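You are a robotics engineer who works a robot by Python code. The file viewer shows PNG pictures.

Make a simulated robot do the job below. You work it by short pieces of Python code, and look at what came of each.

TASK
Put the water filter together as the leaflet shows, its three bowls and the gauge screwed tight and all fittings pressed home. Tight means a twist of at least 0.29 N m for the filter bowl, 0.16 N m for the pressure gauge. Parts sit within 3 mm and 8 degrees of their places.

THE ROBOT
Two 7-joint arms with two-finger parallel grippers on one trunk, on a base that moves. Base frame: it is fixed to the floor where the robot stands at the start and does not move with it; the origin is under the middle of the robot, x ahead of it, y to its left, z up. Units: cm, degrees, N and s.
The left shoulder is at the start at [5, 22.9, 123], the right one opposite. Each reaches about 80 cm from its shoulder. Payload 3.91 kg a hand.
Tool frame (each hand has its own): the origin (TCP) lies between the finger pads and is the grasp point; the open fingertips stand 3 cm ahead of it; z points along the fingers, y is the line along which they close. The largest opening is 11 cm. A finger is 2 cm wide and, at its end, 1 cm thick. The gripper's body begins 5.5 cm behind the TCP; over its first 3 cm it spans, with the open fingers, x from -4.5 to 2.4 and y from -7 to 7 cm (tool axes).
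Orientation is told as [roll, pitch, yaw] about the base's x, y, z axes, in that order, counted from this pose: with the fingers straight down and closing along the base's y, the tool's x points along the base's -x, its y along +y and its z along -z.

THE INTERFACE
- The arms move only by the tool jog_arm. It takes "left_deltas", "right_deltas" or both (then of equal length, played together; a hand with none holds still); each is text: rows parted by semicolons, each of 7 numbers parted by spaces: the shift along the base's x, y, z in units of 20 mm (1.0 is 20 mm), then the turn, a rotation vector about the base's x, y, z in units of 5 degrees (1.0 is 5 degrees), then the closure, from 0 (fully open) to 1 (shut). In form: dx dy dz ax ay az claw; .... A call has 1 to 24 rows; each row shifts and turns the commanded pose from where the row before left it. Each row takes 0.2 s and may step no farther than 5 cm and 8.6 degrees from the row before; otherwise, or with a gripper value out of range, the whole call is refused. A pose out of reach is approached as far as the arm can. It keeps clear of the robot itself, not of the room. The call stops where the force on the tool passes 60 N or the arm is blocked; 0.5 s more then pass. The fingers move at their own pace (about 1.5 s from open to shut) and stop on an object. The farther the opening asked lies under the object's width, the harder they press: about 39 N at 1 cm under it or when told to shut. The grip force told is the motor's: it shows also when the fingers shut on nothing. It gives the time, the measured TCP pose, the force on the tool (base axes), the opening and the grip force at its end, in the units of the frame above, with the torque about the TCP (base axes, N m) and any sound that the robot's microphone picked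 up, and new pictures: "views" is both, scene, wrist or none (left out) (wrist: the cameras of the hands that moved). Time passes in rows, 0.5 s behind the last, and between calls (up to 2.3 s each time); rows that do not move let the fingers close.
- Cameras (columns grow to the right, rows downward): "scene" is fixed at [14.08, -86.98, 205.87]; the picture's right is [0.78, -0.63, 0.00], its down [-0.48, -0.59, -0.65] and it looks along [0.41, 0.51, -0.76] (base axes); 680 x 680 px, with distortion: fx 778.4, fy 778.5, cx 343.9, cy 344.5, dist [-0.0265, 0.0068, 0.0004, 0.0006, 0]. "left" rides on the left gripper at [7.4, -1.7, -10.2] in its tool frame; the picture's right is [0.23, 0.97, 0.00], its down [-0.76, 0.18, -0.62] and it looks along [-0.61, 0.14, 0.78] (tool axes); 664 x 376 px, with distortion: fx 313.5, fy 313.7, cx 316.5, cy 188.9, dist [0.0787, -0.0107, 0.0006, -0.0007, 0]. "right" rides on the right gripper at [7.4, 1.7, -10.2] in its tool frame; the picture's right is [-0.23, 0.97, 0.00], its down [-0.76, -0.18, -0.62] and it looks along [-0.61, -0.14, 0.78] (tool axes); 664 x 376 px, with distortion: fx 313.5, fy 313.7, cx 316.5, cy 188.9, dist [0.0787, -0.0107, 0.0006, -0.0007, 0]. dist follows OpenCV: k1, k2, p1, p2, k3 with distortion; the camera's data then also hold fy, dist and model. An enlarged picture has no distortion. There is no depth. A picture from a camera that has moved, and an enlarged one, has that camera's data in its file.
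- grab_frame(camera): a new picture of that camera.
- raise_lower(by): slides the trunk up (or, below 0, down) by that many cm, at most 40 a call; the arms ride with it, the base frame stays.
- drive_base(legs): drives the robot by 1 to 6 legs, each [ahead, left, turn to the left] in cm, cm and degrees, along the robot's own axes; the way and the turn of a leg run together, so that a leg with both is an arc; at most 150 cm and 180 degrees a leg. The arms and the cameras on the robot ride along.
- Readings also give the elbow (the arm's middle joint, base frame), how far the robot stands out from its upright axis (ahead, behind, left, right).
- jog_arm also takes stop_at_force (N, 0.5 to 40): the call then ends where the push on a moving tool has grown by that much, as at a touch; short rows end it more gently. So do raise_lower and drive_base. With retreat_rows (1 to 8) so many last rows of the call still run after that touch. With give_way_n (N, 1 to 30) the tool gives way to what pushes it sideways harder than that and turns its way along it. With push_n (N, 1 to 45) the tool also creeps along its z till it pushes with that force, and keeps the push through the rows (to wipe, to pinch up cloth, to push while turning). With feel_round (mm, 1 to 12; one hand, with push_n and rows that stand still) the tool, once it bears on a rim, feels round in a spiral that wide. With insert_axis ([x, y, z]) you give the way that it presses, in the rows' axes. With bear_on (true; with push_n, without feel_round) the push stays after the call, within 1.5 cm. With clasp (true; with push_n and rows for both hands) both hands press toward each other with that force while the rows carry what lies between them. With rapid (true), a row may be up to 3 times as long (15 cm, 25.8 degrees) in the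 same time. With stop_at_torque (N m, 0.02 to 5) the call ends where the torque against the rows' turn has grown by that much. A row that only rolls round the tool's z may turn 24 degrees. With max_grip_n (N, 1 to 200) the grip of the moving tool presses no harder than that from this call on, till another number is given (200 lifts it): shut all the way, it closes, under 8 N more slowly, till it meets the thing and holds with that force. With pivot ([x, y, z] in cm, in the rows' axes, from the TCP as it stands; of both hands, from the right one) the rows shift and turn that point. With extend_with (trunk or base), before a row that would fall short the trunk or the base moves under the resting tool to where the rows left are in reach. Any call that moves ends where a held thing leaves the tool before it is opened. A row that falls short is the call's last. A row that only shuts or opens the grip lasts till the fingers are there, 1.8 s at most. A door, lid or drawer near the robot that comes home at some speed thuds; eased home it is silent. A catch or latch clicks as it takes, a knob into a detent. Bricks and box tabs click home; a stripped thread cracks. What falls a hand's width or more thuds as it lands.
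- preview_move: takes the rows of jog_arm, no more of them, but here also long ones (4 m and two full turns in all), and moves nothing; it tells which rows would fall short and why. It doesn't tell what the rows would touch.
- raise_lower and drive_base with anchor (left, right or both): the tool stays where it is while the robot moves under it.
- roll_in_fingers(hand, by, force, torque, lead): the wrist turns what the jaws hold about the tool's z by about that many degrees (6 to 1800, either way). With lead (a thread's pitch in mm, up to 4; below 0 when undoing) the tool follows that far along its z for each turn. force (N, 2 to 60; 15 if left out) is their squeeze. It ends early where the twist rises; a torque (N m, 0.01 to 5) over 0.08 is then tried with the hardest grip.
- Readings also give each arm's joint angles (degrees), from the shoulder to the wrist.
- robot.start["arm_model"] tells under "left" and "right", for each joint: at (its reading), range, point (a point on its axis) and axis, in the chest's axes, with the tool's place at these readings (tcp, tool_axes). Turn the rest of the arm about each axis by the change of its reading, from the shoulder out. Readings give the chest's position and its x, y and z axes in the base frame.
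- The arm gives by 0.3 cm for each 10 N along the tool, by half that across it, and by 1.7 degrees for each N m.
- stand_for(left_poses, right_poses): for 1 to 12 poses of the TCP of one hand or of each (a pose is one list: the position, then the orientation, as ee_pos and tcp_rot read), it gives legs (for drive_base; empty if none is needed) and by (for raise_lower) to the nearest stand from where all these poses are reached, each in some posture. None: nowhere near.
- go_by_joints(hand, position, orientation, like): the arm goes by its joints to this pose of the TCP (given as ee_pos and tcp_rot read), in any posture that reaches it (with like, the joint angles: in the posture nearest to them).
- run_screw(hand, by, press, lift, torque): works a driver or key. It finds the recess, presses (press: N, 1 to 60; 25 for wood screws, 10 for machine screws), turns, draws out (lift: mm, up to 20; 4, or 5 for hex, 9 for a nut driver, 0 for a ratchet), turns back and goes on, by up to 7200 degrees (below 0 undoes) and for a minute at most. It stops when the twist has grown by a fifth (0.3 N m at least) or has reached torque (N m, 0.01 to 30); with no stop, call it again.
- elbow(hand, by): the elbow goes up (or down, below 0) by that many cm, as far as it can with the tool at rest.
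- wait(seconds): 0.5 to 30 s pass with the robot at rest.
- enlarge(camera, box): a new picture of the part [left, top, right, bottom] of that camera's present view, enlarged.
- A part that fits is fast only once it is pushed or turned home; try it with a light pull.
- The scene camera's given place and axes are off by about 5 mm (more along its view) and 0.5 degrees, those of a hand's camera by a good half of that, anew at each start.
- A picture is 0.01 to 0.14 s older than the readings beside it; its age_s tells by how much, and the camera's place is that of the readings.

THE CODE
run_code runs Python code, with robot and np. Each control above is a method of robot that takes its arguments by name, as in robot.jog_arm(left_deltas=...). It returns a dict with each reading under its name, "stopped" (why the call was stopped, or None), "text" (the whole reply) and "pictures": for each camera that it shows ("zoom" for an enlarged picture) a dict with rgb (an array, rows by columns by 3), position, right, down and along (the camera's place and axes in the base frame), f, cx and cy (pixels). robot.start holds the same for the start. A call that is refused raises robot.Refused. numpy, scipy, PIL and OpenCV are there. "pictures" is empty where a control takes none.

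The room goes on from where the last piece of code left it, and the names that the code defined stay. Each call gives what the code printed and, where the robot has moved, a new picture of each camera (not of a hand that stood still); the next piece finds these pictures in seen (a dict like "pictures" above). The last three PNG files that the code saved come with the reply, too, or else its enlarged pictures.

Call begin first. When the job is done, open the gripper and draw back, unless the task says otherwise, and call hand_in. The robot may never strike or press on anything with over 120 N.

Request:
begin()

```text
The code runs in /workdir/runs/start0.
t: 0.0
left_ee_pos: [39.66, 12.48, 119.9]
left_tcp_rot: [0.1, 0.0, 0.1]
left_ft_force: [-0.4, -0.2, 0.3]
left_moment: [-0.04, -0.02, 0.01]
left_width: 10.99
left_gripper_force: 0.0
left_joint angles: [100.2, 35.2, -72.3, 106.8, -74.4, 109.7, -104.3]
left_elbow: [31.07, 38.96, 128.5]
right_ee_pos: [38.11, -17.04, 115.03]
right_tcp_rot: [-0.1, 0.0, 0.0]
right_ft_force: [-0.3, 0.7, -0.1]
right_moment: [0.0, 0.0, 0.0]
right_width: 11.0
right_gripper_force: 0.1
right_joint angles: [86.7, 44.0, -64.3, 117.0, -81.1, 111.9, -105.8]
right_elbow: [28.6, -42.92, 122.19]
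trunk travel left (down, up): [-45.0, 5.3]
robot x, y, heading: [-0.38, -0.21, -0.1]
stands out: [44.2, 29.5, 45.8, 50.0]
chest position: [0.03, -0.02, 122.99]
chest axes: [[1.0, 0.0, 0.0], [0.0, 1.0, 0.0], [0.0, 0.0, 1.0]]
at 0 s; pictures: scene, right, left
```

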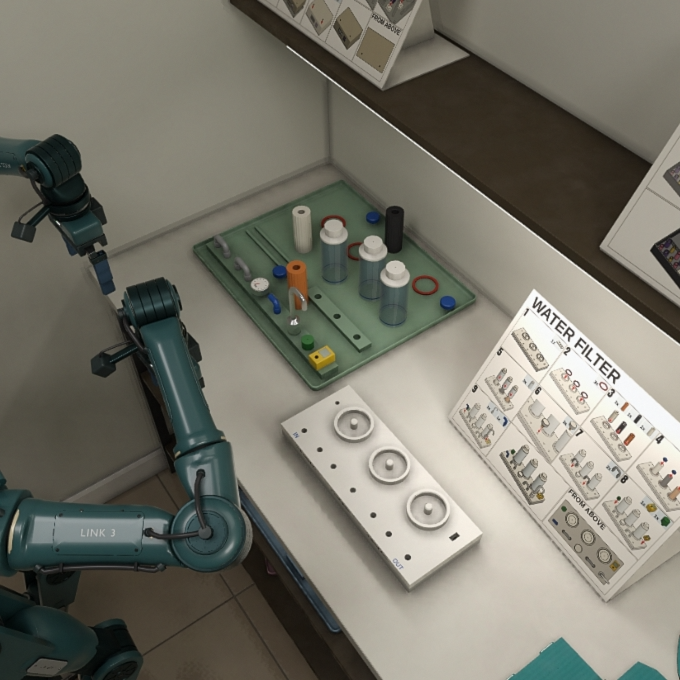

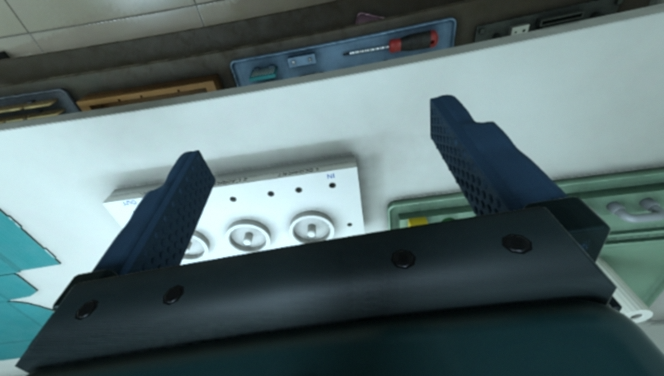

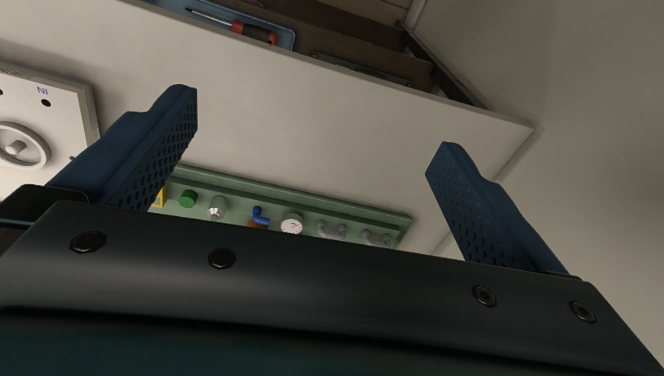

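```python
from PIL import Image
import cv2
def save(p,n): Image.fromarray(p['rgb']).save(n)
r=robot.enlarge(camera='scene',box=[440,280,680,610]); save(r['pictures']['zoom'],'a.png'); print(r['pictures']['zoom']['rgb'].shape)
r=robot.enlarge(camera='scene',box=[185,170,485,400]); save(r['pictures']['zoom'],'b.png')
r=robot.enlarge(camera='scene',box=[270,375,490,595]); save(r['pictures']['zoom'],'c.png')
print(r['text'])
print(robot.start.keys()); print(robot.start['arm_model'])
```

```text
(680, 680, 3)
3.08 times; it has an f, cx and cy of its own
dict_keys(['stopped', 'text', 't', 'left_ee_pos', 'left_tcp_rot', 'left_ft_force', 'left_moment', 'left_width', 'left_gripper_force', 'left_joint angles', 'left_elbow', 'right_ee_pos', 'right_tcp_rot', 'right_ft_force', 'right_moment', 'right_width', 'right_gripper_force', 'right_joint angles', 'right_elbow', 'trunk travel left (down, up)', 'robot x, y, heading', 'stands out', 'chest position', 'chest axes', 'pictures', 'arm_model'])
{'left': {'at': [100.16, 35.2, -72.31, 106.81, -74.44, 109.68, -104.34], 'range': [[-66.0, 170.0], [-23.0, 147.0], [-147.0, 147.0], [2.0, 144.0], [-164.0, 164.0], [-115.0, 115.0], [-172.0, 172.0]], 'point': [[5.0, 16.46, 0.0], [5.0, 22.9, 0.0], [12.48, 28.26, 1.34], [30.91, 39.21, 5.26], [34.97, 31.11, 9.0], [39.74, 12.51, 15.88], [39.74, 12.51, 10.38]], 'axis': [[0.0, -1.0, 0.0], [-0.1764, 0.0, 0.9843], [-0.8043, -0.5765, -0.1441], [0.3404, -0.2482, -0.9069], [-0.2337, 0.9119, -0.3373], [0.9687, 0.2482, -0.0001], [-0.0001, 0.0005, 1.0]], 'slides': [False, False, False, False, False, False, False], 'tcp': [39.74, 12.5, -3.12], 'tool_axes': [[-1.0, -0.0005, -0.0001], [-0.0005, 1.0, -0.0005], [0.0001, -0.0005, -1.0]]}, 'right': {'at': [86.68, 43.98, -64.27, 117.01, -81.13, 111.87, -105.77], 'range':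 [[-66.0, 170.0], [-23.0, 147.0], [-147.0, 147.0], [2.0, 144.0], [-164.0, 164.0], [-115.0, 115.0], [-172.0, 172.0]], 'point': [[5.0, -16.46, 0.0], [5.0, -22.9, 0.0], [11.68, -29.36, -0.39], [28.57, -43.13, -0.5], [32.86, -35.21, 3.37], [38.01, -16.99, 10.97], [38.01, -16.99, 5.47]], 'axis': [[0.0, -1.0, 0.0], [-0.0579, 0.0, -0.9983], [0.7184, -0.6944, -0.0417], [-0.2488, -0.3124, 0.9168], [0.2525, 0.8929, 0.3728], [-0.9623, 0.2721, -0.0001], [0.0002, 0.0003, -1.0]], 'slides': [False, False, False, False, False, False, False], 'tcp': [38.02, -16.98, -8.03], 'tool_axes': [[-1.0, 0.0003, -0.0002], [0.0003, 1.0, 0.0003], [0.0002, 0.0003, -1.0]]}}
at 0 s; pictures: a.png, b.png, c.png
```

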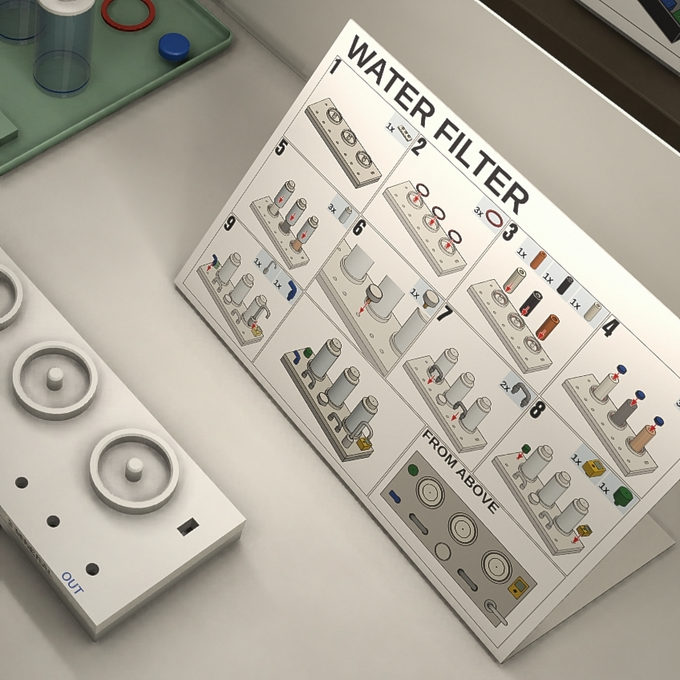

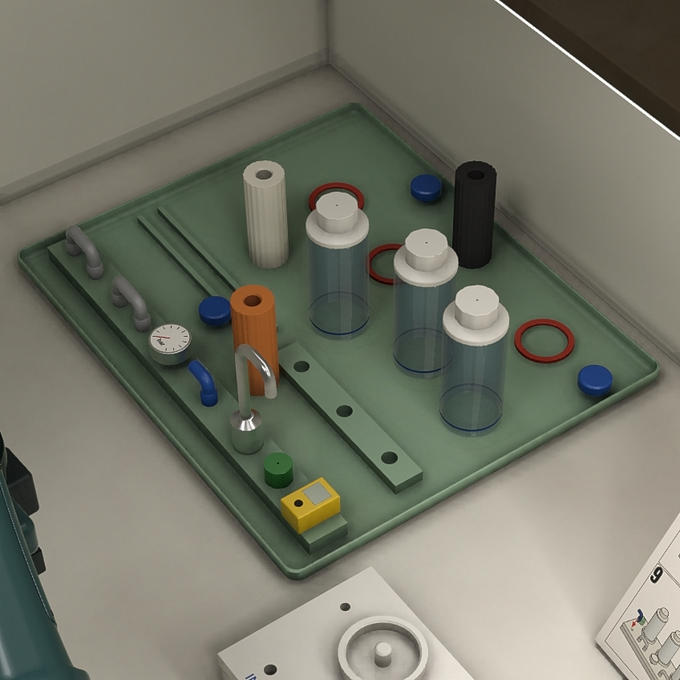

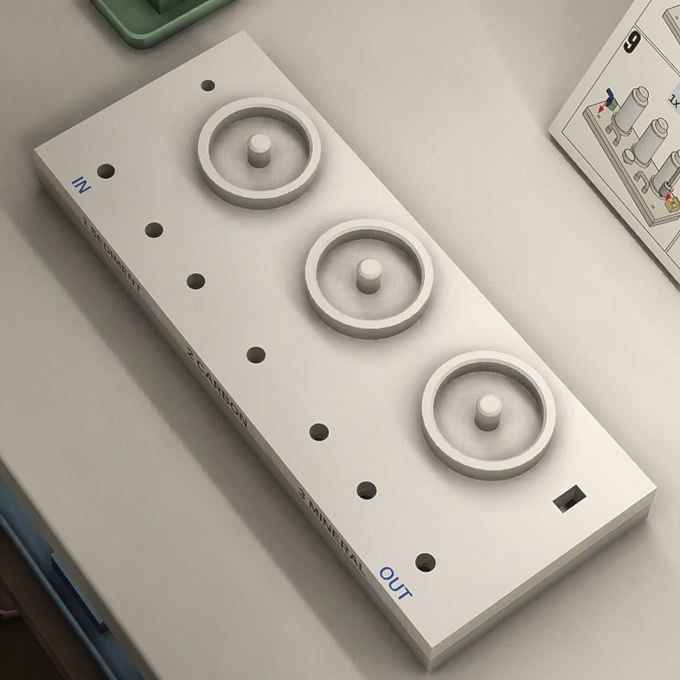

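```python
r=robot.enlarge(camera='scene',box=[500,300,610,420]); save(r['pictures']['zoom'],'a.png')
r=robot.enlarge(camera='scene',box=[570,380,680,490]); save(r['pictures']['zoom'],'b.png')
r=robot.enlarge(camera='scene',box=[445,350,560,465]); save(r['pictures']['zoom'],'c.png')
```

```text
at 0 s; pictures: a.png, b.png, c.png
```

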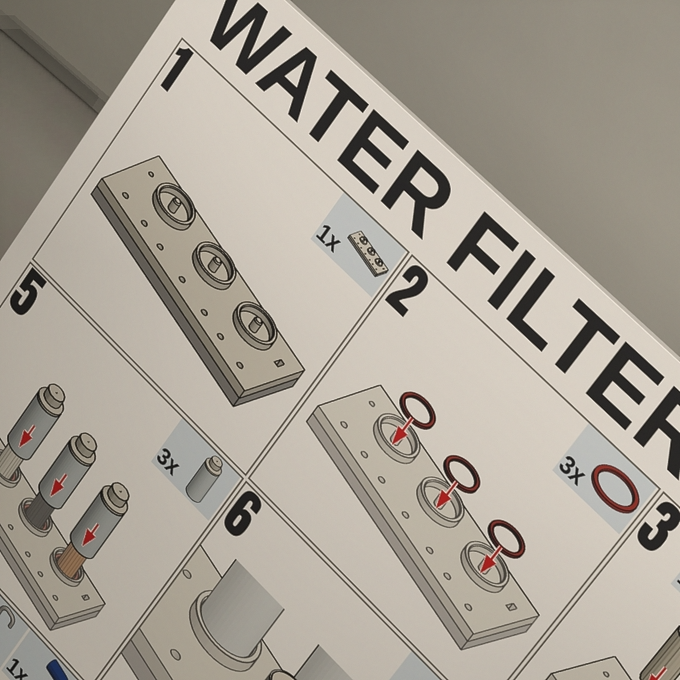

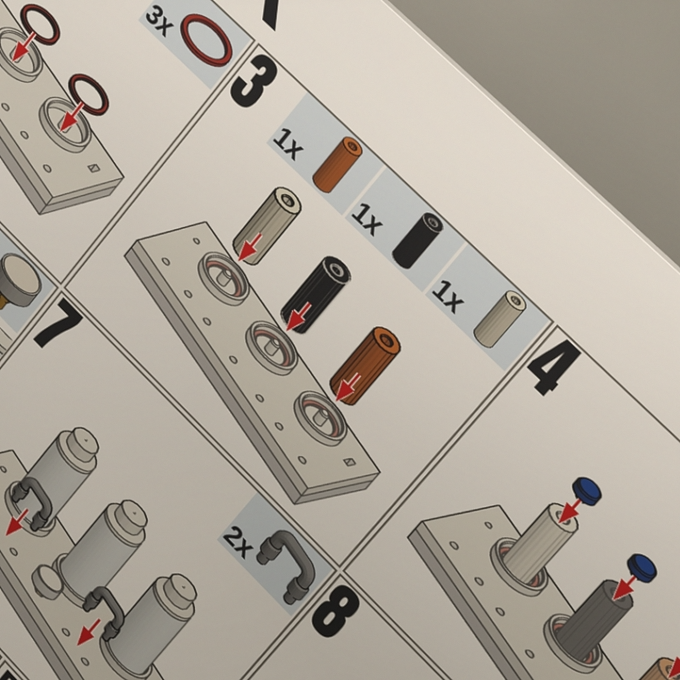

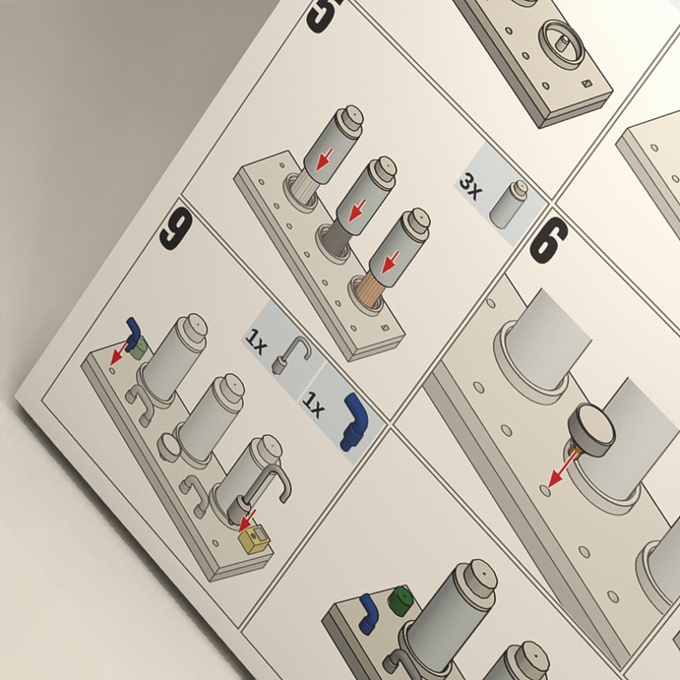

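```python
r=robot.enlarge(camera='scene',box=[490,400,610,520]); save(r['pictures']['zoom'],'a.png')
r=robot.enlarge(camera='scene',box=[565,450,680,565]); save(r['pictures']['zoom'],'b.png')
r=robot.enlarge(camera='scene',box=[530,485,645,600]); save(r['pictures']['zoom'],'c.png')
```

```text
at 0 s; pictures: a.png, b.png, c.png
```

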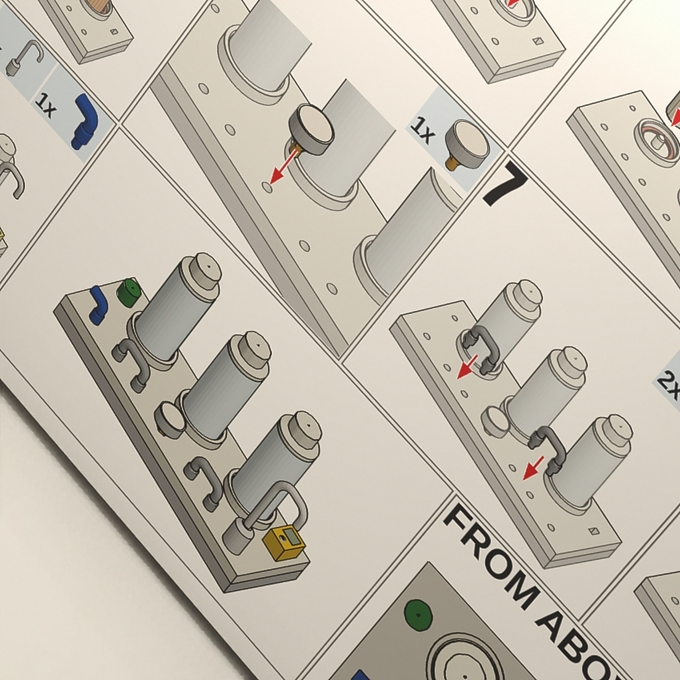

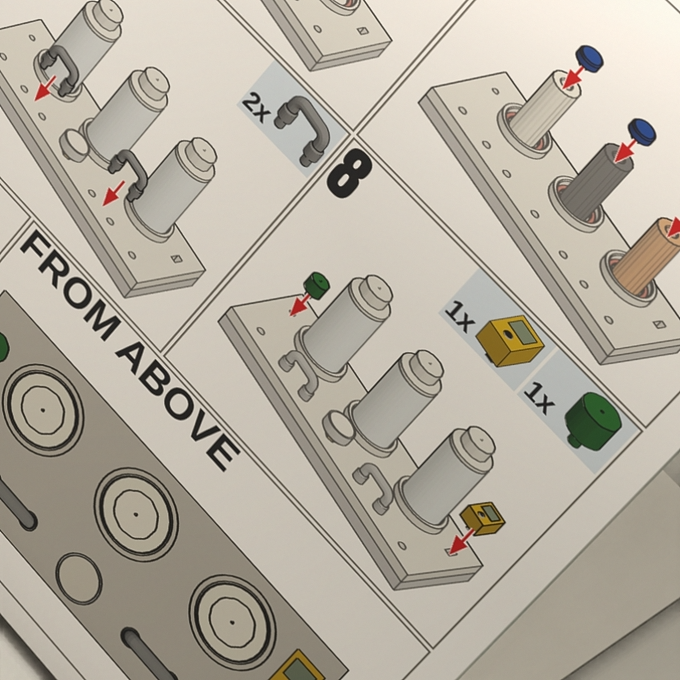

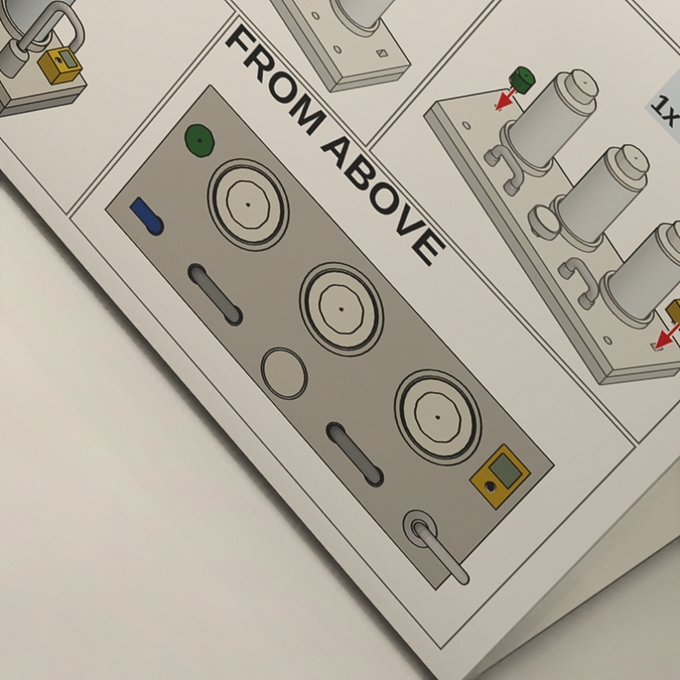

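```python
from scipy.spatial.transform import Rotation as Rot
np.set_printoptions(precision=2, suppress=True, linewidth=150)
S0=robot.start['pictures']
for k,v in S0.items(): print(k,{a:b for a,b in v.items() if a!='rgb'})
def Kd(p):
    K=np.array([[p['f'],0,p['cx']],[0,p.get('fy',p['f']),p['cy']],[0,0,1.]])
    return K,np.array(p.get('dist',[0,0,0,0,0]),float)
def Rc(p):
    M=np.array([p['right'],p['down'],p['along']],float).T
    u,s,vt=np.linalg.svd(M); return u@vt
def ray(p,uv):
    K,d=Kd(p); n=cv2.undistortPoints(np.array(uv,float).reshape(-1,1,2),K,d).reshape(-1,2)
    v=np.c_[n,np.ones(len(n))]@Rc(p).T; v/=np.linalg.norm(v,axis=1)[:,None]
    return np.array(p['position'],float),(v[0] if np.ndim(uv)==1 else v)
def onz(p,uv,z):
    o,v=ray(p,uv)
    if v.ndim==1: return o+v*(z-o[2])/v[2]
    return o+v*((z-o[2])/v[:,2])[:,None]
def proj(p,X):
    K,d=Kd(p); Y=(np.array(X,float).reshape(-1,3)-np.array(p['position']))@Rc(p)
    uv=cv2.projectPoints(Y,np.zeros(3),np.zeros(3),K,d)[0].reshape(-1,2)
    return uv[0] if np.ndim(X)==1 else uv
def tri(obs):
    A=np.zeros((3,3));b=np.zeros(3);rs=[]
    for p,uv in obs:
        o,v=ray(p,uv);M=np.eye(3)-np.outer(v,v);A+=M;b+=M@o;rs.append((o,M))
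    X=np.linalg.solve(A,b)
    return X,[round(float(np.linalg.norm(M@(X-o))),2) for o,M in rs]
print(tri([(S0['scene'],(304,430.5)),(S0['right'],(332,185)),(S0['left'],(46,103))]))
print(tri([(S0['scene'],(319.5,449.5)),(S0['right'],(298.5,190))]))
print(tri([(S0['scene'],(337,402.5)),(S0['right'],(349.5,224))]))
print(tri([(S0['scene'],(307.5,340)),(S0['left'],(188,199))]))
print(tri([(S0['scene'],(260,284)),(S0['left'],(292,226))]))
```

```text
scene {'position': array([ 14.08, -86.98, 205.87]), 'right': array([ 0.78, -0.63,  0.  ]), 'down': array([-0.48, -0.59, -0.65]), 'along': array([ 0.41,  0.51, -0.76]), 'f': 778.4, 'cx': 343.9, 'cy': 344.5, 'fy': 778.5, 'dist': array([-0.03,  0.01,  0.  ,  0.  ,  0.  ]), 'model': 'radial', 'age_s': 0.026}
right {'position': array([ 30.74, -15.23, 125.23]), 'right': array([0.23, 0.97, 0.  ]), 'down': array([ 0.76, -0.18,  0.62]), 'along': array([ 0.61, -0.14, -0.78]), 'f': 313.5, 'cx': 316.5, 'cy': 188.9, 'fy': 313.7, 'dist': array([ 0.08, -0.01,  0.  , -0.  ,  0.  ]), 'model': 'radial', 'age_s': 0.045}
left {'position': array([ 32.32,  10.74, 130.07]), 'right': array([-0.23,  0.97, -0.  ]), 'down': array([0.76, 0.18, 0.62]), 'along': array([ 0.61,  0.14, -0.78]), 'f': 313.5, 'cx': 316.5, 'cy': 188.9, 'fy': 313.7, 'dist': array([ 0.08, -0.01,  0.  , -0.  ,  0.  ]), 'model': 'radial', 'age_s': 0.049}
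(array([ 58.57, -19.86,  88.66]), [0.36, 0.56, 0.25])
(array([ 58.66, -24.71,  88.19]), [0.41, 0.41])
(array([ 67.51, -18.45,  88.2 ]), [0.42, 0.42])
(array([72.24, -2.88, 88.03]), [0.01, 0.01])
(array([73.67, 15.66, 88.82]), [0.24, 0.24])
at 0 s; pictures: none, as the robot has not moved
```

```python
sc=S0['scene']
for n,uv,z in [('man c1',(281,423),88.3),('man c2',(349,385),88.3),('man c3',(482,533),88.3),('man c4',(409,585),88.3),('man c4 bottom',(409,592),85.5),
 ('tray1',(193,245),86.5),('tray2',(342,181),86.5),('tray3',(477,297),86.5),('tray4',(316,390),86.5),
 ('edge1',(240,480),85.5),('edge2',(380,678),85.5),('edge3',(112,268),85.5),('corner',(331,162),85.5),
 ('leaf1',(450,420),85.5),('leaf2',(607,601),85.5),
 ('ringA',(334,222),86),('ringB',(360,251),86),('ringC',(425,285),86),
 ('white',(303,247),86),('black',(394,247),86),('orange',(299,303),86),('bowl1',(334,274),86),('bowl2',(372,291),86),('bowl3',(393,315),86),
 ('cap1',(279,270),87),('cap2',(373,216),87),('cap3',(447,301),87),
 ('s1',(353.5,423),89),('s2',(389.5,464.5),89),('s3',(428,509),89)]:
    print(n,onz(sc,uv,z))
for z in (110,120,130,140):
    print(z,onz(sc,(288,46),z),onz(sc,(680,352),z),onz(sc,(680,180),z))
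r=robot.enlarge(camera='scene',box=[195,220,345,390]); save(r['pictures']['zoom'],'a.png')
r=robot.enlarge(camera='scene',box=[285,190,465,340]); save(r['pictures']['zoom'],'b.png')
r=robot.enlarge(camera='left',box=[140,150,420,280]); save(r['pictures']['zoom'],'c.png')
```

```text
man c1 [ 56.21 -16.09  88.3 ]
man c2 [ 71.44 -17.07  88.3 ]
man c3 [ 69.19 -54.7   88.3 ]
man c4 [ 53.83 -53.83  88.3 ]
man c4 bottom [ 53.99 -53.91  85.5 ]
tray1 [69.88 37.28 86.5 ]
tray2 [110.81  34.29  86.5 ]
tray3 [108.45 -14.71  86.5 ]
tray4 [ 66.61 -12.97  86.5 ]
edge1 [ 44.37 -19.8   85.5 ]
edge2 [ 41.7  -61.17  85.5 ]
edge3 [52.26 43.18 85.5 ]
corner [114.3   43.15  85.5 ]
leaf1 [ 82.39 -33.73  85.5 ]
leaf2 [ 77.56 -74.86  85.5 ]
ringA [100.1  23.9  86. ]
ringB [98.5  12.39 86.  ]
ringC [102.61  -4.78  86.  ]
white [89.25 21.52 86.  ]
black [105.37   8.58  86.  ]
orange [78.08  8.   86.  ]
bowl1 [89.32 10.24 86.  ]
bowl2 [92.47  1.02 86.  ]
bowl3 [91.37 -7.11 86.  ]
cap1 [80.08 17.96 87.  ]
cap2 [107.83  18.94  87.  ]
cap3 [102.27 -11.88  87.  ]
s1 [ 66.25 -24.76  89.  ]
s2 [ 65.6 -35.5  89. ]
s3 [ 64.95 -46.1   89.  ]
110 [114.5   59.84 110.  ] [106.72 -58.21 110.  ] [144.6  -31.28 110.  ]
120 [104.03  44.53 120.  ] [ 97.06 -61.21 120.  ] [130.98 -37.09 120.  ]
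130 [ 93.55  29.21 130.  ] [ 87.4  -64.21 130.  ] [117.37 -42.9  130.  ]
140 [ 83.08  13.9  140.  ] [ 77.73 -67.22 140.  ] [103.76 -48.71 140.  ]
at 0 s; pictures: a.png, b.png, c.png
```

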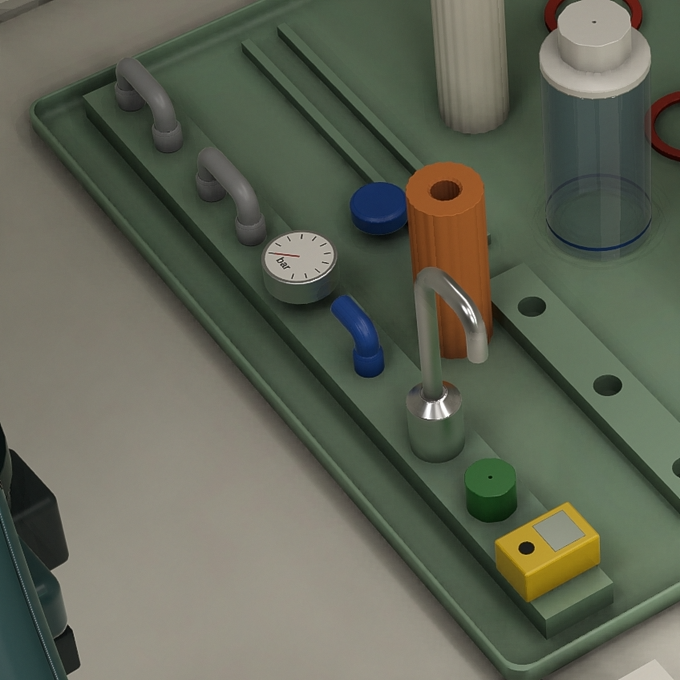

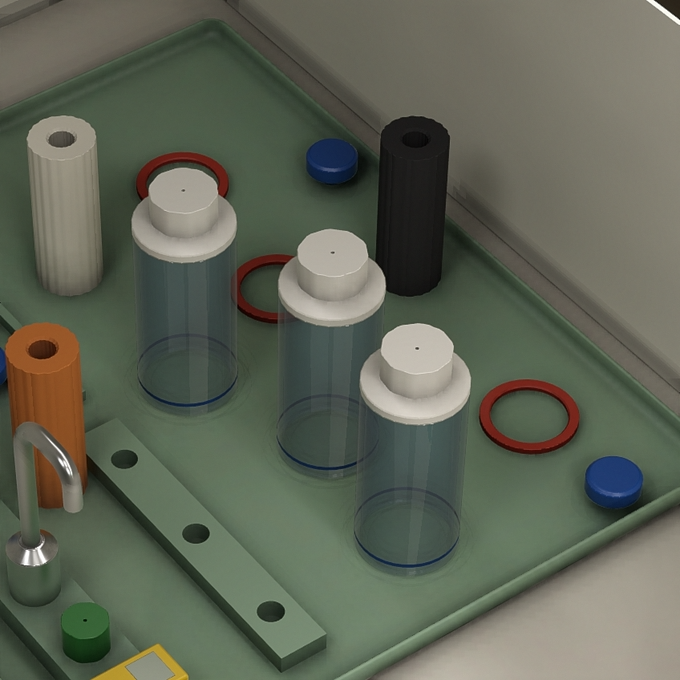

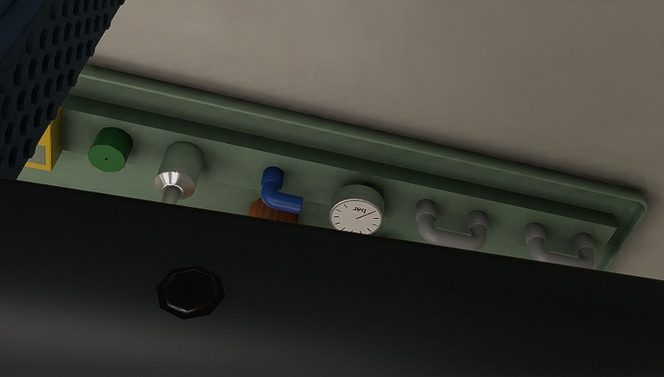

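```python
R0=np.diag([-1.,1,-1])
def RR(rpy): return Rot.from_euler('xyz',rpy,degrees=True).as_matrix()@R0
def rpy(R): return Rot.from_matrix(R@R0.T).as_euler('xyz',degrees=True)
ST=dict(robot.start); CL={'left':0.,'right':0.}
def upd(r):
    for k,v in r.items():
        if k!='pictures': ST[k]=v
    return r
def pos(h): return np.array(ST[h+'_ee_pos'],float)
def rot(h): return RR(ST[h+'_tcp_rot'])
def show(h=None):
    for a in ([h] if h else ['left','right']):
        print(a,'p',pos(a),'r',np.array(ST[a+'_tcp_rot']),'F',np.array(ST[a+'_ft_force']),'M',np.array(ST[a+'_moment']),'w',ST[a+'_width'],'g',ST[a+'_gripper_force'],'q',np.round(ST[a+'_joint angles']),'el',np.round(ST[a+'_elbow']))
for P in ([107.8,18.9,87],[100,24,86],[105.4,8.6,93],[102.3,-11.9,87],[65,-46,90]):
    for o in ([0,0,0],[0,-30,0]):
        for h in ('left','right'):
            try:
                r=robot.stand_for(**{h+'_poses':[list(P)+o]}); print(P,o,h,r['text'])
            except Exception as e: print('ERR',e)
print(onz(sc,(120,660),8),onz(sc,(143,655),8),onz(sc,(70,505),0),onz(sc,(160,455),0))
```

```text
[107.8, 18.9, 87] [0, 0, 0] left legs: None
by: None
[107.8, 18.9, 87] [0, 0, 0] right legs: None
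by: None
[107.8, 18.9, 87] [0, -30, 0] left legs: None
by: None
[107.8, 18.9, 87] [0, -30, 0] right legs: None
by: None
[100, 24, 86] [0, 0, 0] left legs: None
by: None
[100, 24, 86] [0, 0, 0] right legs: None
by: None
[100, 24, 86] [0, -30, 0] left legs: [[15.0, 15.0, 0.0], [0.0, 0.0, -60.0]]
by: -20.0
[100, 24, 86] [0, -30, 0] right legs: [[15.0, 15.0, 0.0], [0.0, 0.0, 90.0]]
by: -20.0
[105.4, 8.6, 93] [0, 0, 0] left legs: None
by: None
[105.4, 8.6, 93] [0, 0, 0] right legs: None
by: None
[105.4, 8.6, 93] [0, -30, 0] left legs: None
by: None
[105.4, 8.6, 93] [0, -30, 0] right legs: None
by: None
[102.3, -11.9, 87] [0, 0, 0] left legs: None
by: None
[102.3, -11.9, 87] [0, 0, 0] right legs: None
by: None
[102.3, -11.9, 87] [0, -30, 0] left legs: [[15.0, -15.0, 0.0], [0.0, 0.0, -60.0]]
by: -20.0
[102.3, -11.9, 87] [0, -30, 0] right legs: [[15.0, 0.0, 0.0], [0.0, 0.0, 60.0]]
by: -20.0
[65, -46, 90] [0, 0, 0] left legs: [[15.0, -30.0, 0.0], [0.0, 0.0, -30.0]]
by: -10.0
[65, -46, 90] [0, 0, 0] right legs: [[15.0, -15.0, 0.0]]
by: 0.0
[65, -46, 90] [0, -30, 0] left legs: [[15.0, -30.0, 0.0], [0.0, 0.0, -15.0]]
by: -10.0
[65, -46, 90] [0, -30, 0] right legs: [[7.5, -7.5, 0.0]]
by: 0.0
[11.59 -0.77  8.  ] [16.71 -3.26  8.  ] [21.6  52.39  0.  ] [51.41 50.9   0.  ]
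at 0 s; pictures: scene
```

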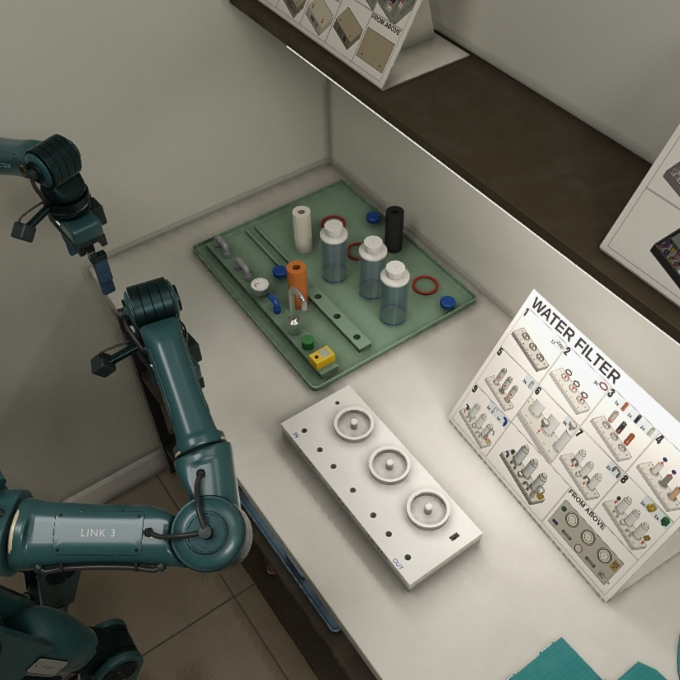

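```python
def mkrows(p0,Ra,wps,c0,step=3.0,rstep=7.0):
    rows=[];p=np.array(p0,float);R=Ra;c=c0
    for w in wps:
        p1=np.array(w[0],float) if w[0] is not None else p
        R1=w[1] if (len(w)>1 and w[1] is not None) else R
        if np.ndim(R1)==1: R1=RR(R1)
        if len(w)>2 and w[2] is not None: c=w[2]
        rv=Rot.from_matrix(R1@R.T).as_rotvec(degrees=True)
        n=int(max(1,np.ceil(np.linalg.norm(p1-p)/step-1e-6),np.ceil(np.linalg.norm(rv)/rstep-1e-6)))
        for i in range(n): rows.append(list((p1-p)/n/2)+list(rv/n/5)+[c])
        p=p1;R=R1
    return rows,c
def txt(rows): return '; '.join(' '.join('%.5f'%x for x in r) for r in rows)
LAST={}
def go(h,*wps,step=3.0,rstep=7.0,views='none',hold=0,quiet=False,**kw):
    rows,c=mkrows(pos(h),rot(h),wps,CL[h],step,rstep)
    rows+= [[0]*6+[c]]*hold
    r=None
    for i in range(0,len(rows),24):
        ch=rows[i:i+24]
        r=upd(robot.jog_arm(**{h+'_deltas':txt(ch)},views=views if i+24>=len(rows) else 'none',**kw))
        CL[h]=ch[-1][6]
        if r['stopped']: print('STOPPED:',r['stopped']); break
    LAST['r']=r
    extra=[l for l in r['text'].split('\n') if not any(l.startswith(k) for k in ('t:','left_','right_','trunk travel','robot x','stands out','chest '))]
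    if extra and not quiet: print('  >>',' | '.join(extra))
    return r
def prev(h,*wps):
    rows,c=mkrows(pos(h),rot(h),wps,CL[h],40,60)
    return robot.preview_move(**{h+'_deltas':txt(rows)})['text']
def grab(c): return robot.grab_frame(camera=c)['pictures'][c]
def zoom(c,box): return robot.enlarge(camera=c,box=[int(round(b)) for b in box])['pictures']['zoom']
print(prev('left',([55,12,120],[0,-45,0])))
print(prev('right',([55,-25,115],[0,-45,0])))
```

```text
every row is in reach
every row is in reach
at 0 s; pictures: scene
```

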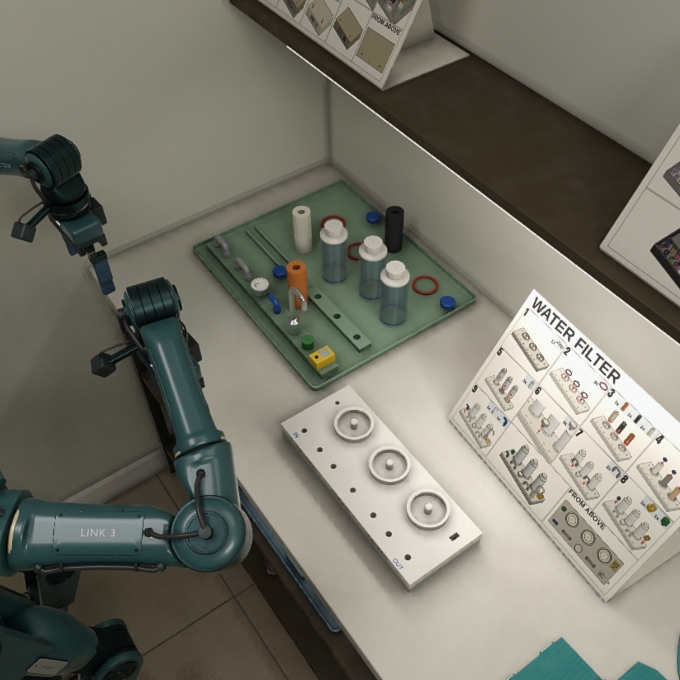

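```python
r=go('left',([55,12,120],[0,-45,0])); show('left')
r=go('right',([55,-25,115],[0,-45,0])); show('right'); print(r['text'])
```

```text
>> left joints allow a turn about the tool's z of: [70.0, -320.0]
left p [ 54.99  12.01 120.05] r [  0.1 -45.   -0.2] F [-0.8  0.1  0.1] M [ 0.   -0.04  0.  ] w 10.99 g 0.1 q [ 104.   36.  -87.  107. -118.   82. -108.] el [ 30.  39. 129.]
  >> right joints allow a turn about the tool's z of: [340.0, -50.0]
right p [ 55.   -25.04 114.9 ] r [ -0.2 -45.    0.3] F [-0.2 -0.1  0.8] M [ 0.02 -0.01  0.02] w 11.0 g 0.0 q [  85.   57.  -73.  113. -124.   76. -124.] el [ 23. -48. 122.]
t: 3.8
left_ee_pos: [54.95, 12.01, 120.05]
left_tcp_rot: [0.0, -44.9, -0.2]
left_ft_force: [-0.2, -0.6, -0.4]
left_moment: [0.04, 0.0, -0.02]
left_width: 10.99
left_gripper_force: 0.2
left_joint angles: [104.2, 36.3, -87.6, 106.8, -118.2, 82.1, -108.2]
left_elbow: [30.27, 39.46, 129.34]
right_ee_pos: [55.0, -25.04, 114.9]
right_tcp_rot: [-0.2, -45.0, 0.3]
right_ft_force: [-0.2, -0.1, 0.8]
right_moment: [0.02, -0.01, 0.02]
right_width: 11.0
right_gripper_force: 0.0
right_joint angles: [84.7, 57.4, -73.0, 113.0, -124.5, 76.3, -124.5]
right_elbow: [23.31, -47.83, 122.06]
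right joints allow a turn about the tool's z of: [340.0, -50.0]
trunk travel left (down, up): [-45.0, 5.3]
robot x, y, heading: [-0.38, -0.21, -0.1]
stands out: [57.8, 29.5, 45.5, 54.7]
chest position: [0.01, -0.02, 122.89]
chest axes: [[1.0, 0.0, 0.0], [0.0, 1.0, -0.0001], [0.0, 0.0001, 1.0]]
at 4 s; pictures: scene, right, left
```

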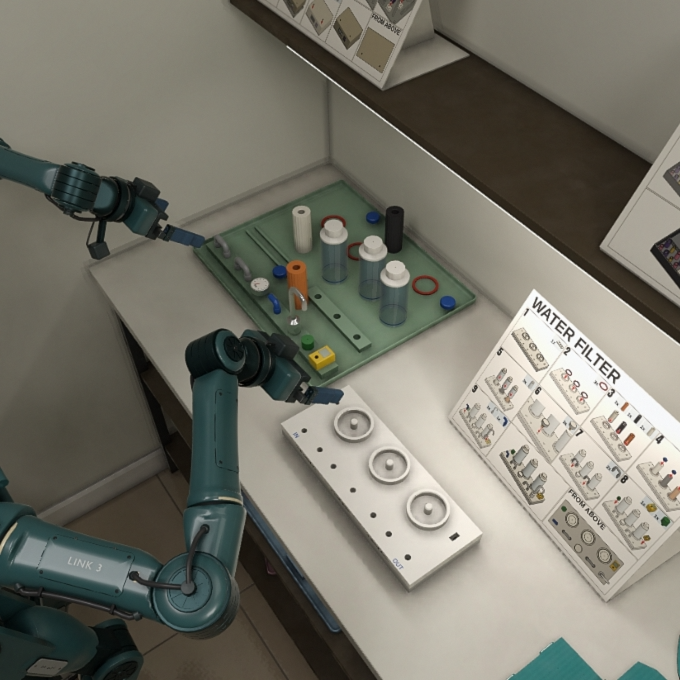

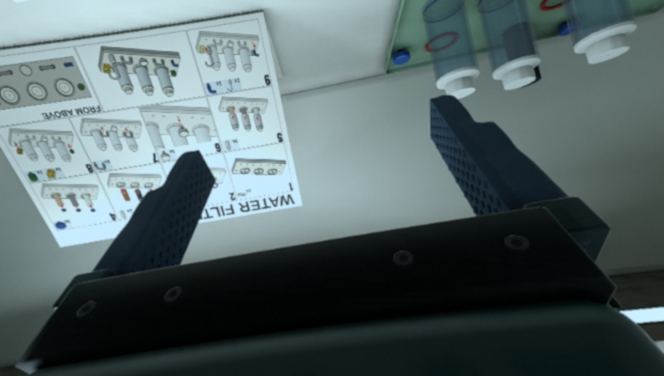

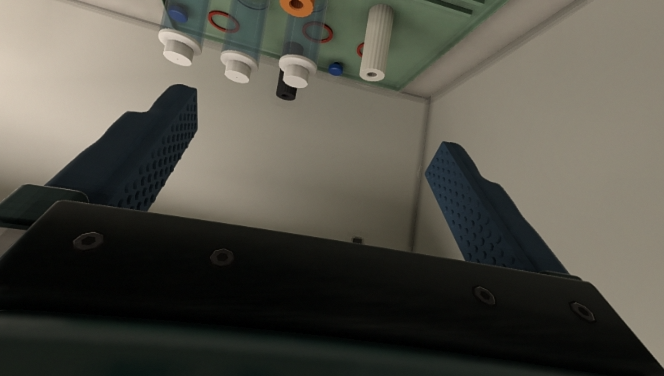

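```python
L=seen['left'];Rr=seen['right'];sc=seen['scene']
print('cap2',tri([(sc,(373,216)),(L,(336,70))]))
print('cap3',tri([(sc,(447,301)),(Rr,(401,58))]))
print('black',tri([(sc,(394.5,210.5)),(L,(286,96))]))
print('white',tri([(sc,(301.5,210.5)),(L,(372,74))]))
print('bowl1',tri([(sc,(333.5,224.5)),(L,(296,82))]))
print('bowl3',tri([(sc,(395.5,266)),(L,(178,59)),(Rr,(461,92))]))
print('corner',tri([(sc,(331,162)),(L,(429,97))]))
print('ringC',tri([(sc,(425,285)),(L,(223,21)),(Rr,(442,42))]))
r=go('left',([55,12,122],[0,-75,0]),views='wrist'); show('left')
```

```text
cap2 (array([108.35,  19.55,  86.52]), [0.15, 0.15])
cap3 (array([101.99, -11.96,  87.55]), [0.23, 0.23])
black (array([105.85,   9.73,  95.88]), [0.18, 0.18])
white (array([90.36, 22.99, 95.39]), [0.22, 0.22])
bowl1 (array([89.88, 10.95, 99.79]), [0.28, 0.28])
bowl3 (array([ 91.27,  -6.72, 100.24]), [0.29, 0.06, 0.25])
corner (array([116.03,  45.55,  83.68]), [0.29, 0.29])
ringC (array([102.8 ,  -4.27,  85.87]), [0.35, 0.18, 0.47])
  >> left joints allow a turn about the tool's z of: [120.0, -280.0]
left p [ 55.03  11.99 121.92] r [ -1.3 -75.1   1. ] F [0.6 0.3 0.3] M [ 0.   -0.04  0.02] w 10.99 g 0.1 q [ 100.   40.  -94.  121. -157.   80.  -91.] el [ 30.  41. 127.]
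at 5 s; pictures: scene, left
```

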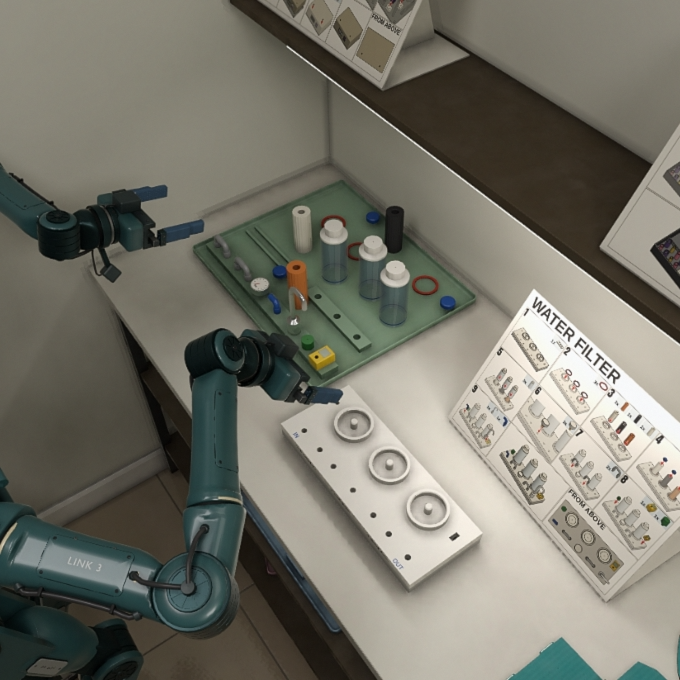

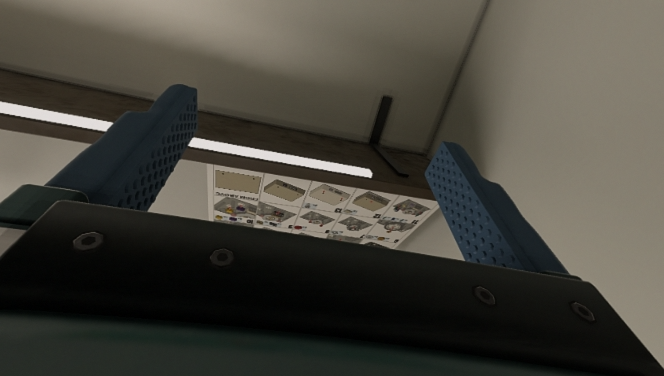

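```python
L=seen['left']
print('lamp end',tri([(sc,(287,46.5)),(L,(372,175))]))
print('leaflet on shelf corner',tri([(sc,(383,89)),(L,(206,164))]))
o,v=ray(L,(381,142)); print(o+v*(114-o[0])/v[0])
o,v=ray(L,(387,97)); print(o+v*(114-o[0])/v[0])
print(prev('left',([45,12,120],[0,0,0]),([38,12,118],[0,45,0])))
```

```text
lamp end (array([ 90.51,  25.63, 132.74]), [0.4, 0.4])
leaflet on shelf corner (array([ 91.15,  -0.71, 136.43]), [0.62, 0.62])
[114.    33.3  132.43]
[114.    31.43 122.51]
every row is in reach
at 5 s; pictures: scene
```

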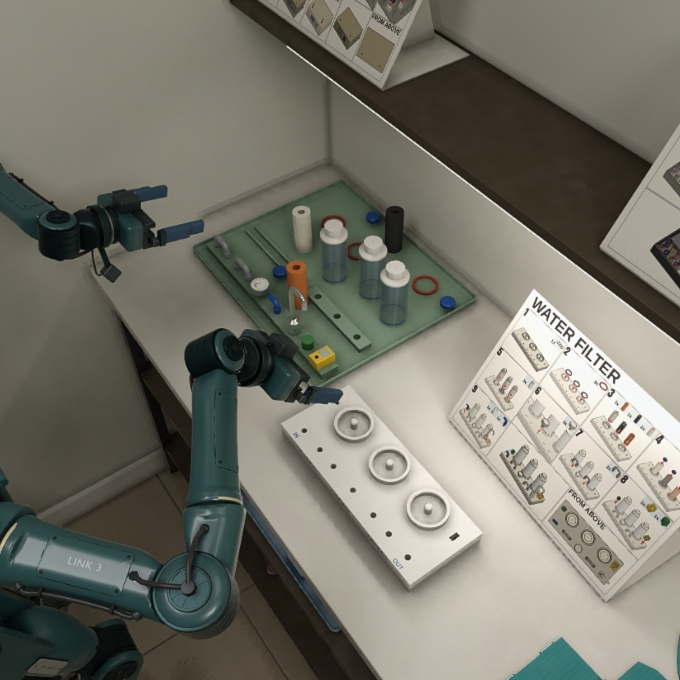

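```python
r=go('left',([45,12,120],[0,0,0]),([38,12,118],[0,45,0]),views='wrist'); show('left')
```

```text
>> left joints allow a turn about the tool's z of: [50.0, -320.0]
left p [ 38.03  12.06 118.07] r [ 0.4 45.1 -0.1] F [-0.3 -0.1 -0.7] M [0.   0.   0.02] w 10.99 g 0.0 q [ 108.   26. -102.   82.  -35.  114. -119.] el [ 32.  35. 132.]
at 9 s; pictures: scene, left
```

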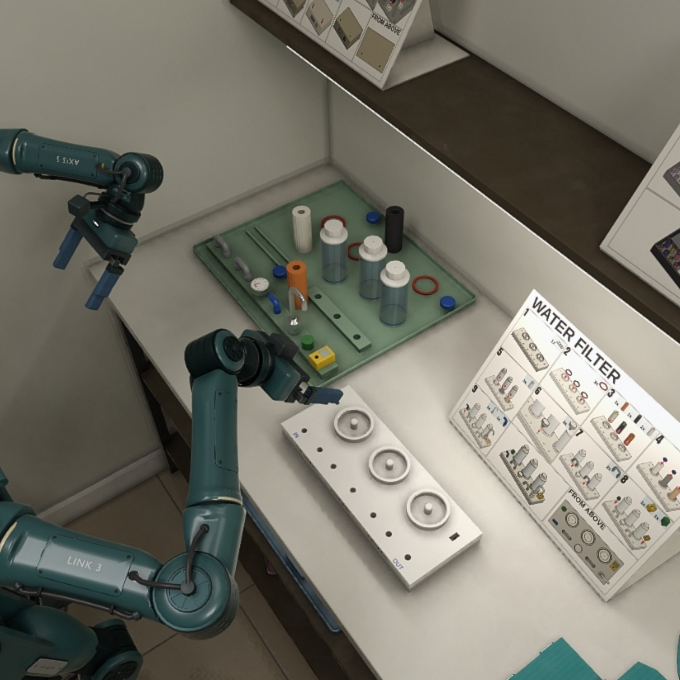

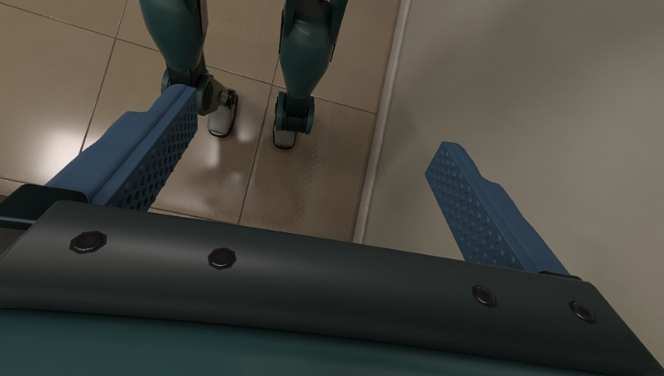

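```python
P1=seen['left']; z1=zoom('left',[120,0,420,170]); save(z1,'a.png')
r=go('left',([36,12,118],[0,62,0])); show('left'); P2=grab('left'); save(P2,'b.png')
r=go('left',([34,12,118],[0,0,0])); show('left'); P3=grab('left'); z3=zoom('left',[100,0,560,200]); save(z3,'c.png')
```

```text
>> left joints allow a turn about the tool's z of: [40.0, -310.0]
left p [ 36.18  11.9  117.85] r [ 0.1 61.9 -0.1] F [-0.4 -0.4 -0.1] M [ 0.   -0.02 -0.01] w 10.99 g 0.0 q [ 115.   21. -123.   80.  -15.  115. -128.] el [ 33.  32. 135.]
  >> left joints allow a turn about the tool's z of: [70.0, -300.0]
left p [ 33.83  12.07 118.21] r [-0.5 -0.3  0. ] F [ 0.1 -0.5 -0.8] M [0.01 0.02 0.01] w 10.99 g 0.0 q [ 144.   34. -121.  120.  -50.   74. -112.] el [ 22.  39. 144.]
at 13 s; pictures: scene, left, a.png, b.png, c.png
```

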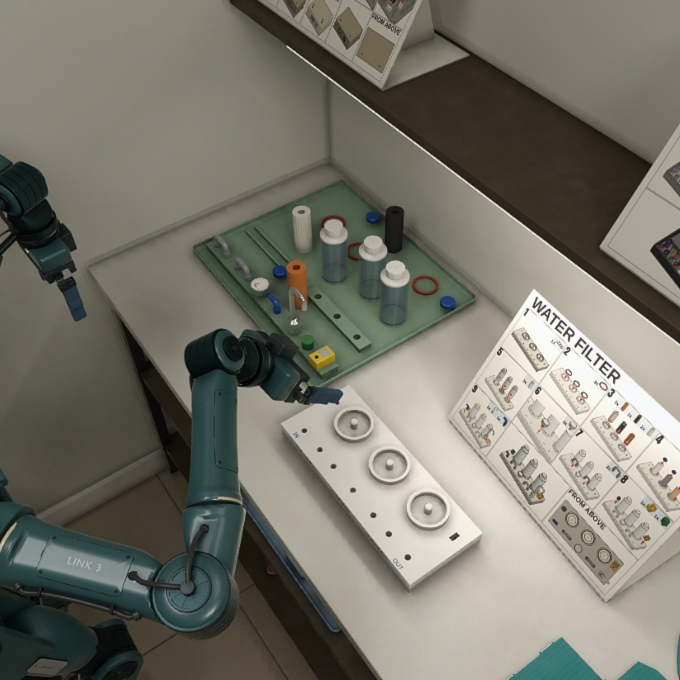

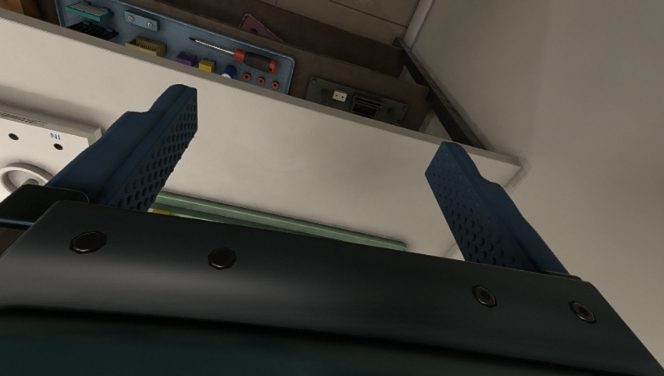

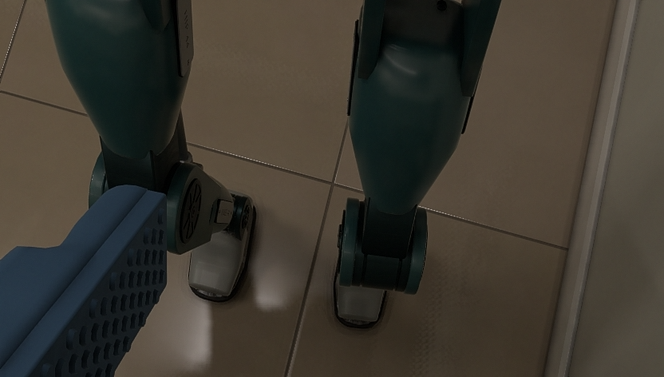

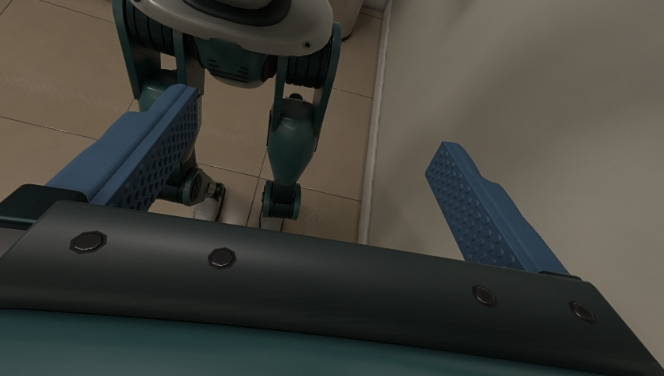

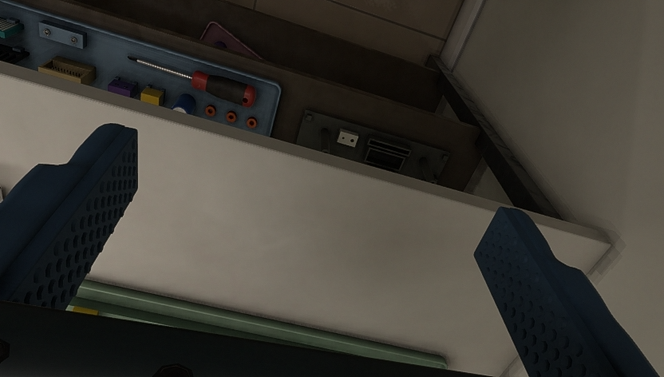

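```python
z=zoom('scene',[0,480,200,680]); save(z,'a.png')
z=zoom('scene',[60,240,300,520]); save(z,'b.png')
print('toes',onz(P1,(283,148),2),onz(P1,(220,136),2))
print('kneeL',tri([(P1,(293,115)),(P2,(282,200))]))
print('kneeR disc',tri([(P1,(208,96)),(P2,(194,187))]))
for zz in (30,40,50): print(zz,onz(P1,(292,132),zz),onz(sc,(120,655),zz))
print('wall floor',onz(P1,(358,230),0),onz(P1,(398,10),0))
print('edge', onz(P3,(524,166),84.5), onz(P3,(0,12),84.5),onz(S0['right'],(0,128),84.5),onz(S0['right'],(660,8),84.5))
print('corner',tri([(P3,(524,166)),(S0['left'],(536,127)),(seen['scene'],(89,268))]))
print('screwdriver',tri([(P3,(190,39)),(S0['right'],(344,54))]))
print('tray corner',tri([(P3,(294,59)),(S0['right'],(456,19))]))
```

```text
toes [ 9.51 12.99  2.  ] [  9.64 -12.32   2.  ]
kneeL (array([20.35, 12.42, 74.2 ]), [0.21, 0.21])
kneeR disc (array([12.5 , -8.08, 52.39]), [0.17, 0.17])
30 [10.37 14.39 30.  ] [12.4  -9.37 30.  ]
40 [13.34 13.98 40.  ] [ 12.49 -13.79  40.  ]
50 [16.3  13.56 50.  ] [ 12.59 -18.2   50.  ]
wall floor [38.   50.25  0.  ] [-64.16  54.38   0.  ]
edge [48.26 49.96 84.5 ] [ 43.56 -24.45  84.5 ] [ 42.28 -62.07  84.5 ] [46.51 19.17 84.5 ]
corner (array([50.06, 53.76, 79.54]), [0.69, 0.42, 0.48])
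screwdriver (array([ 52.28, -13.89,  50.31]), [0.25, 0.25])
tray corner (array([50.92,  9.8 , 50.49]), [0.44, 0.44])
at 13 s; pictures: a.png, b.png
```

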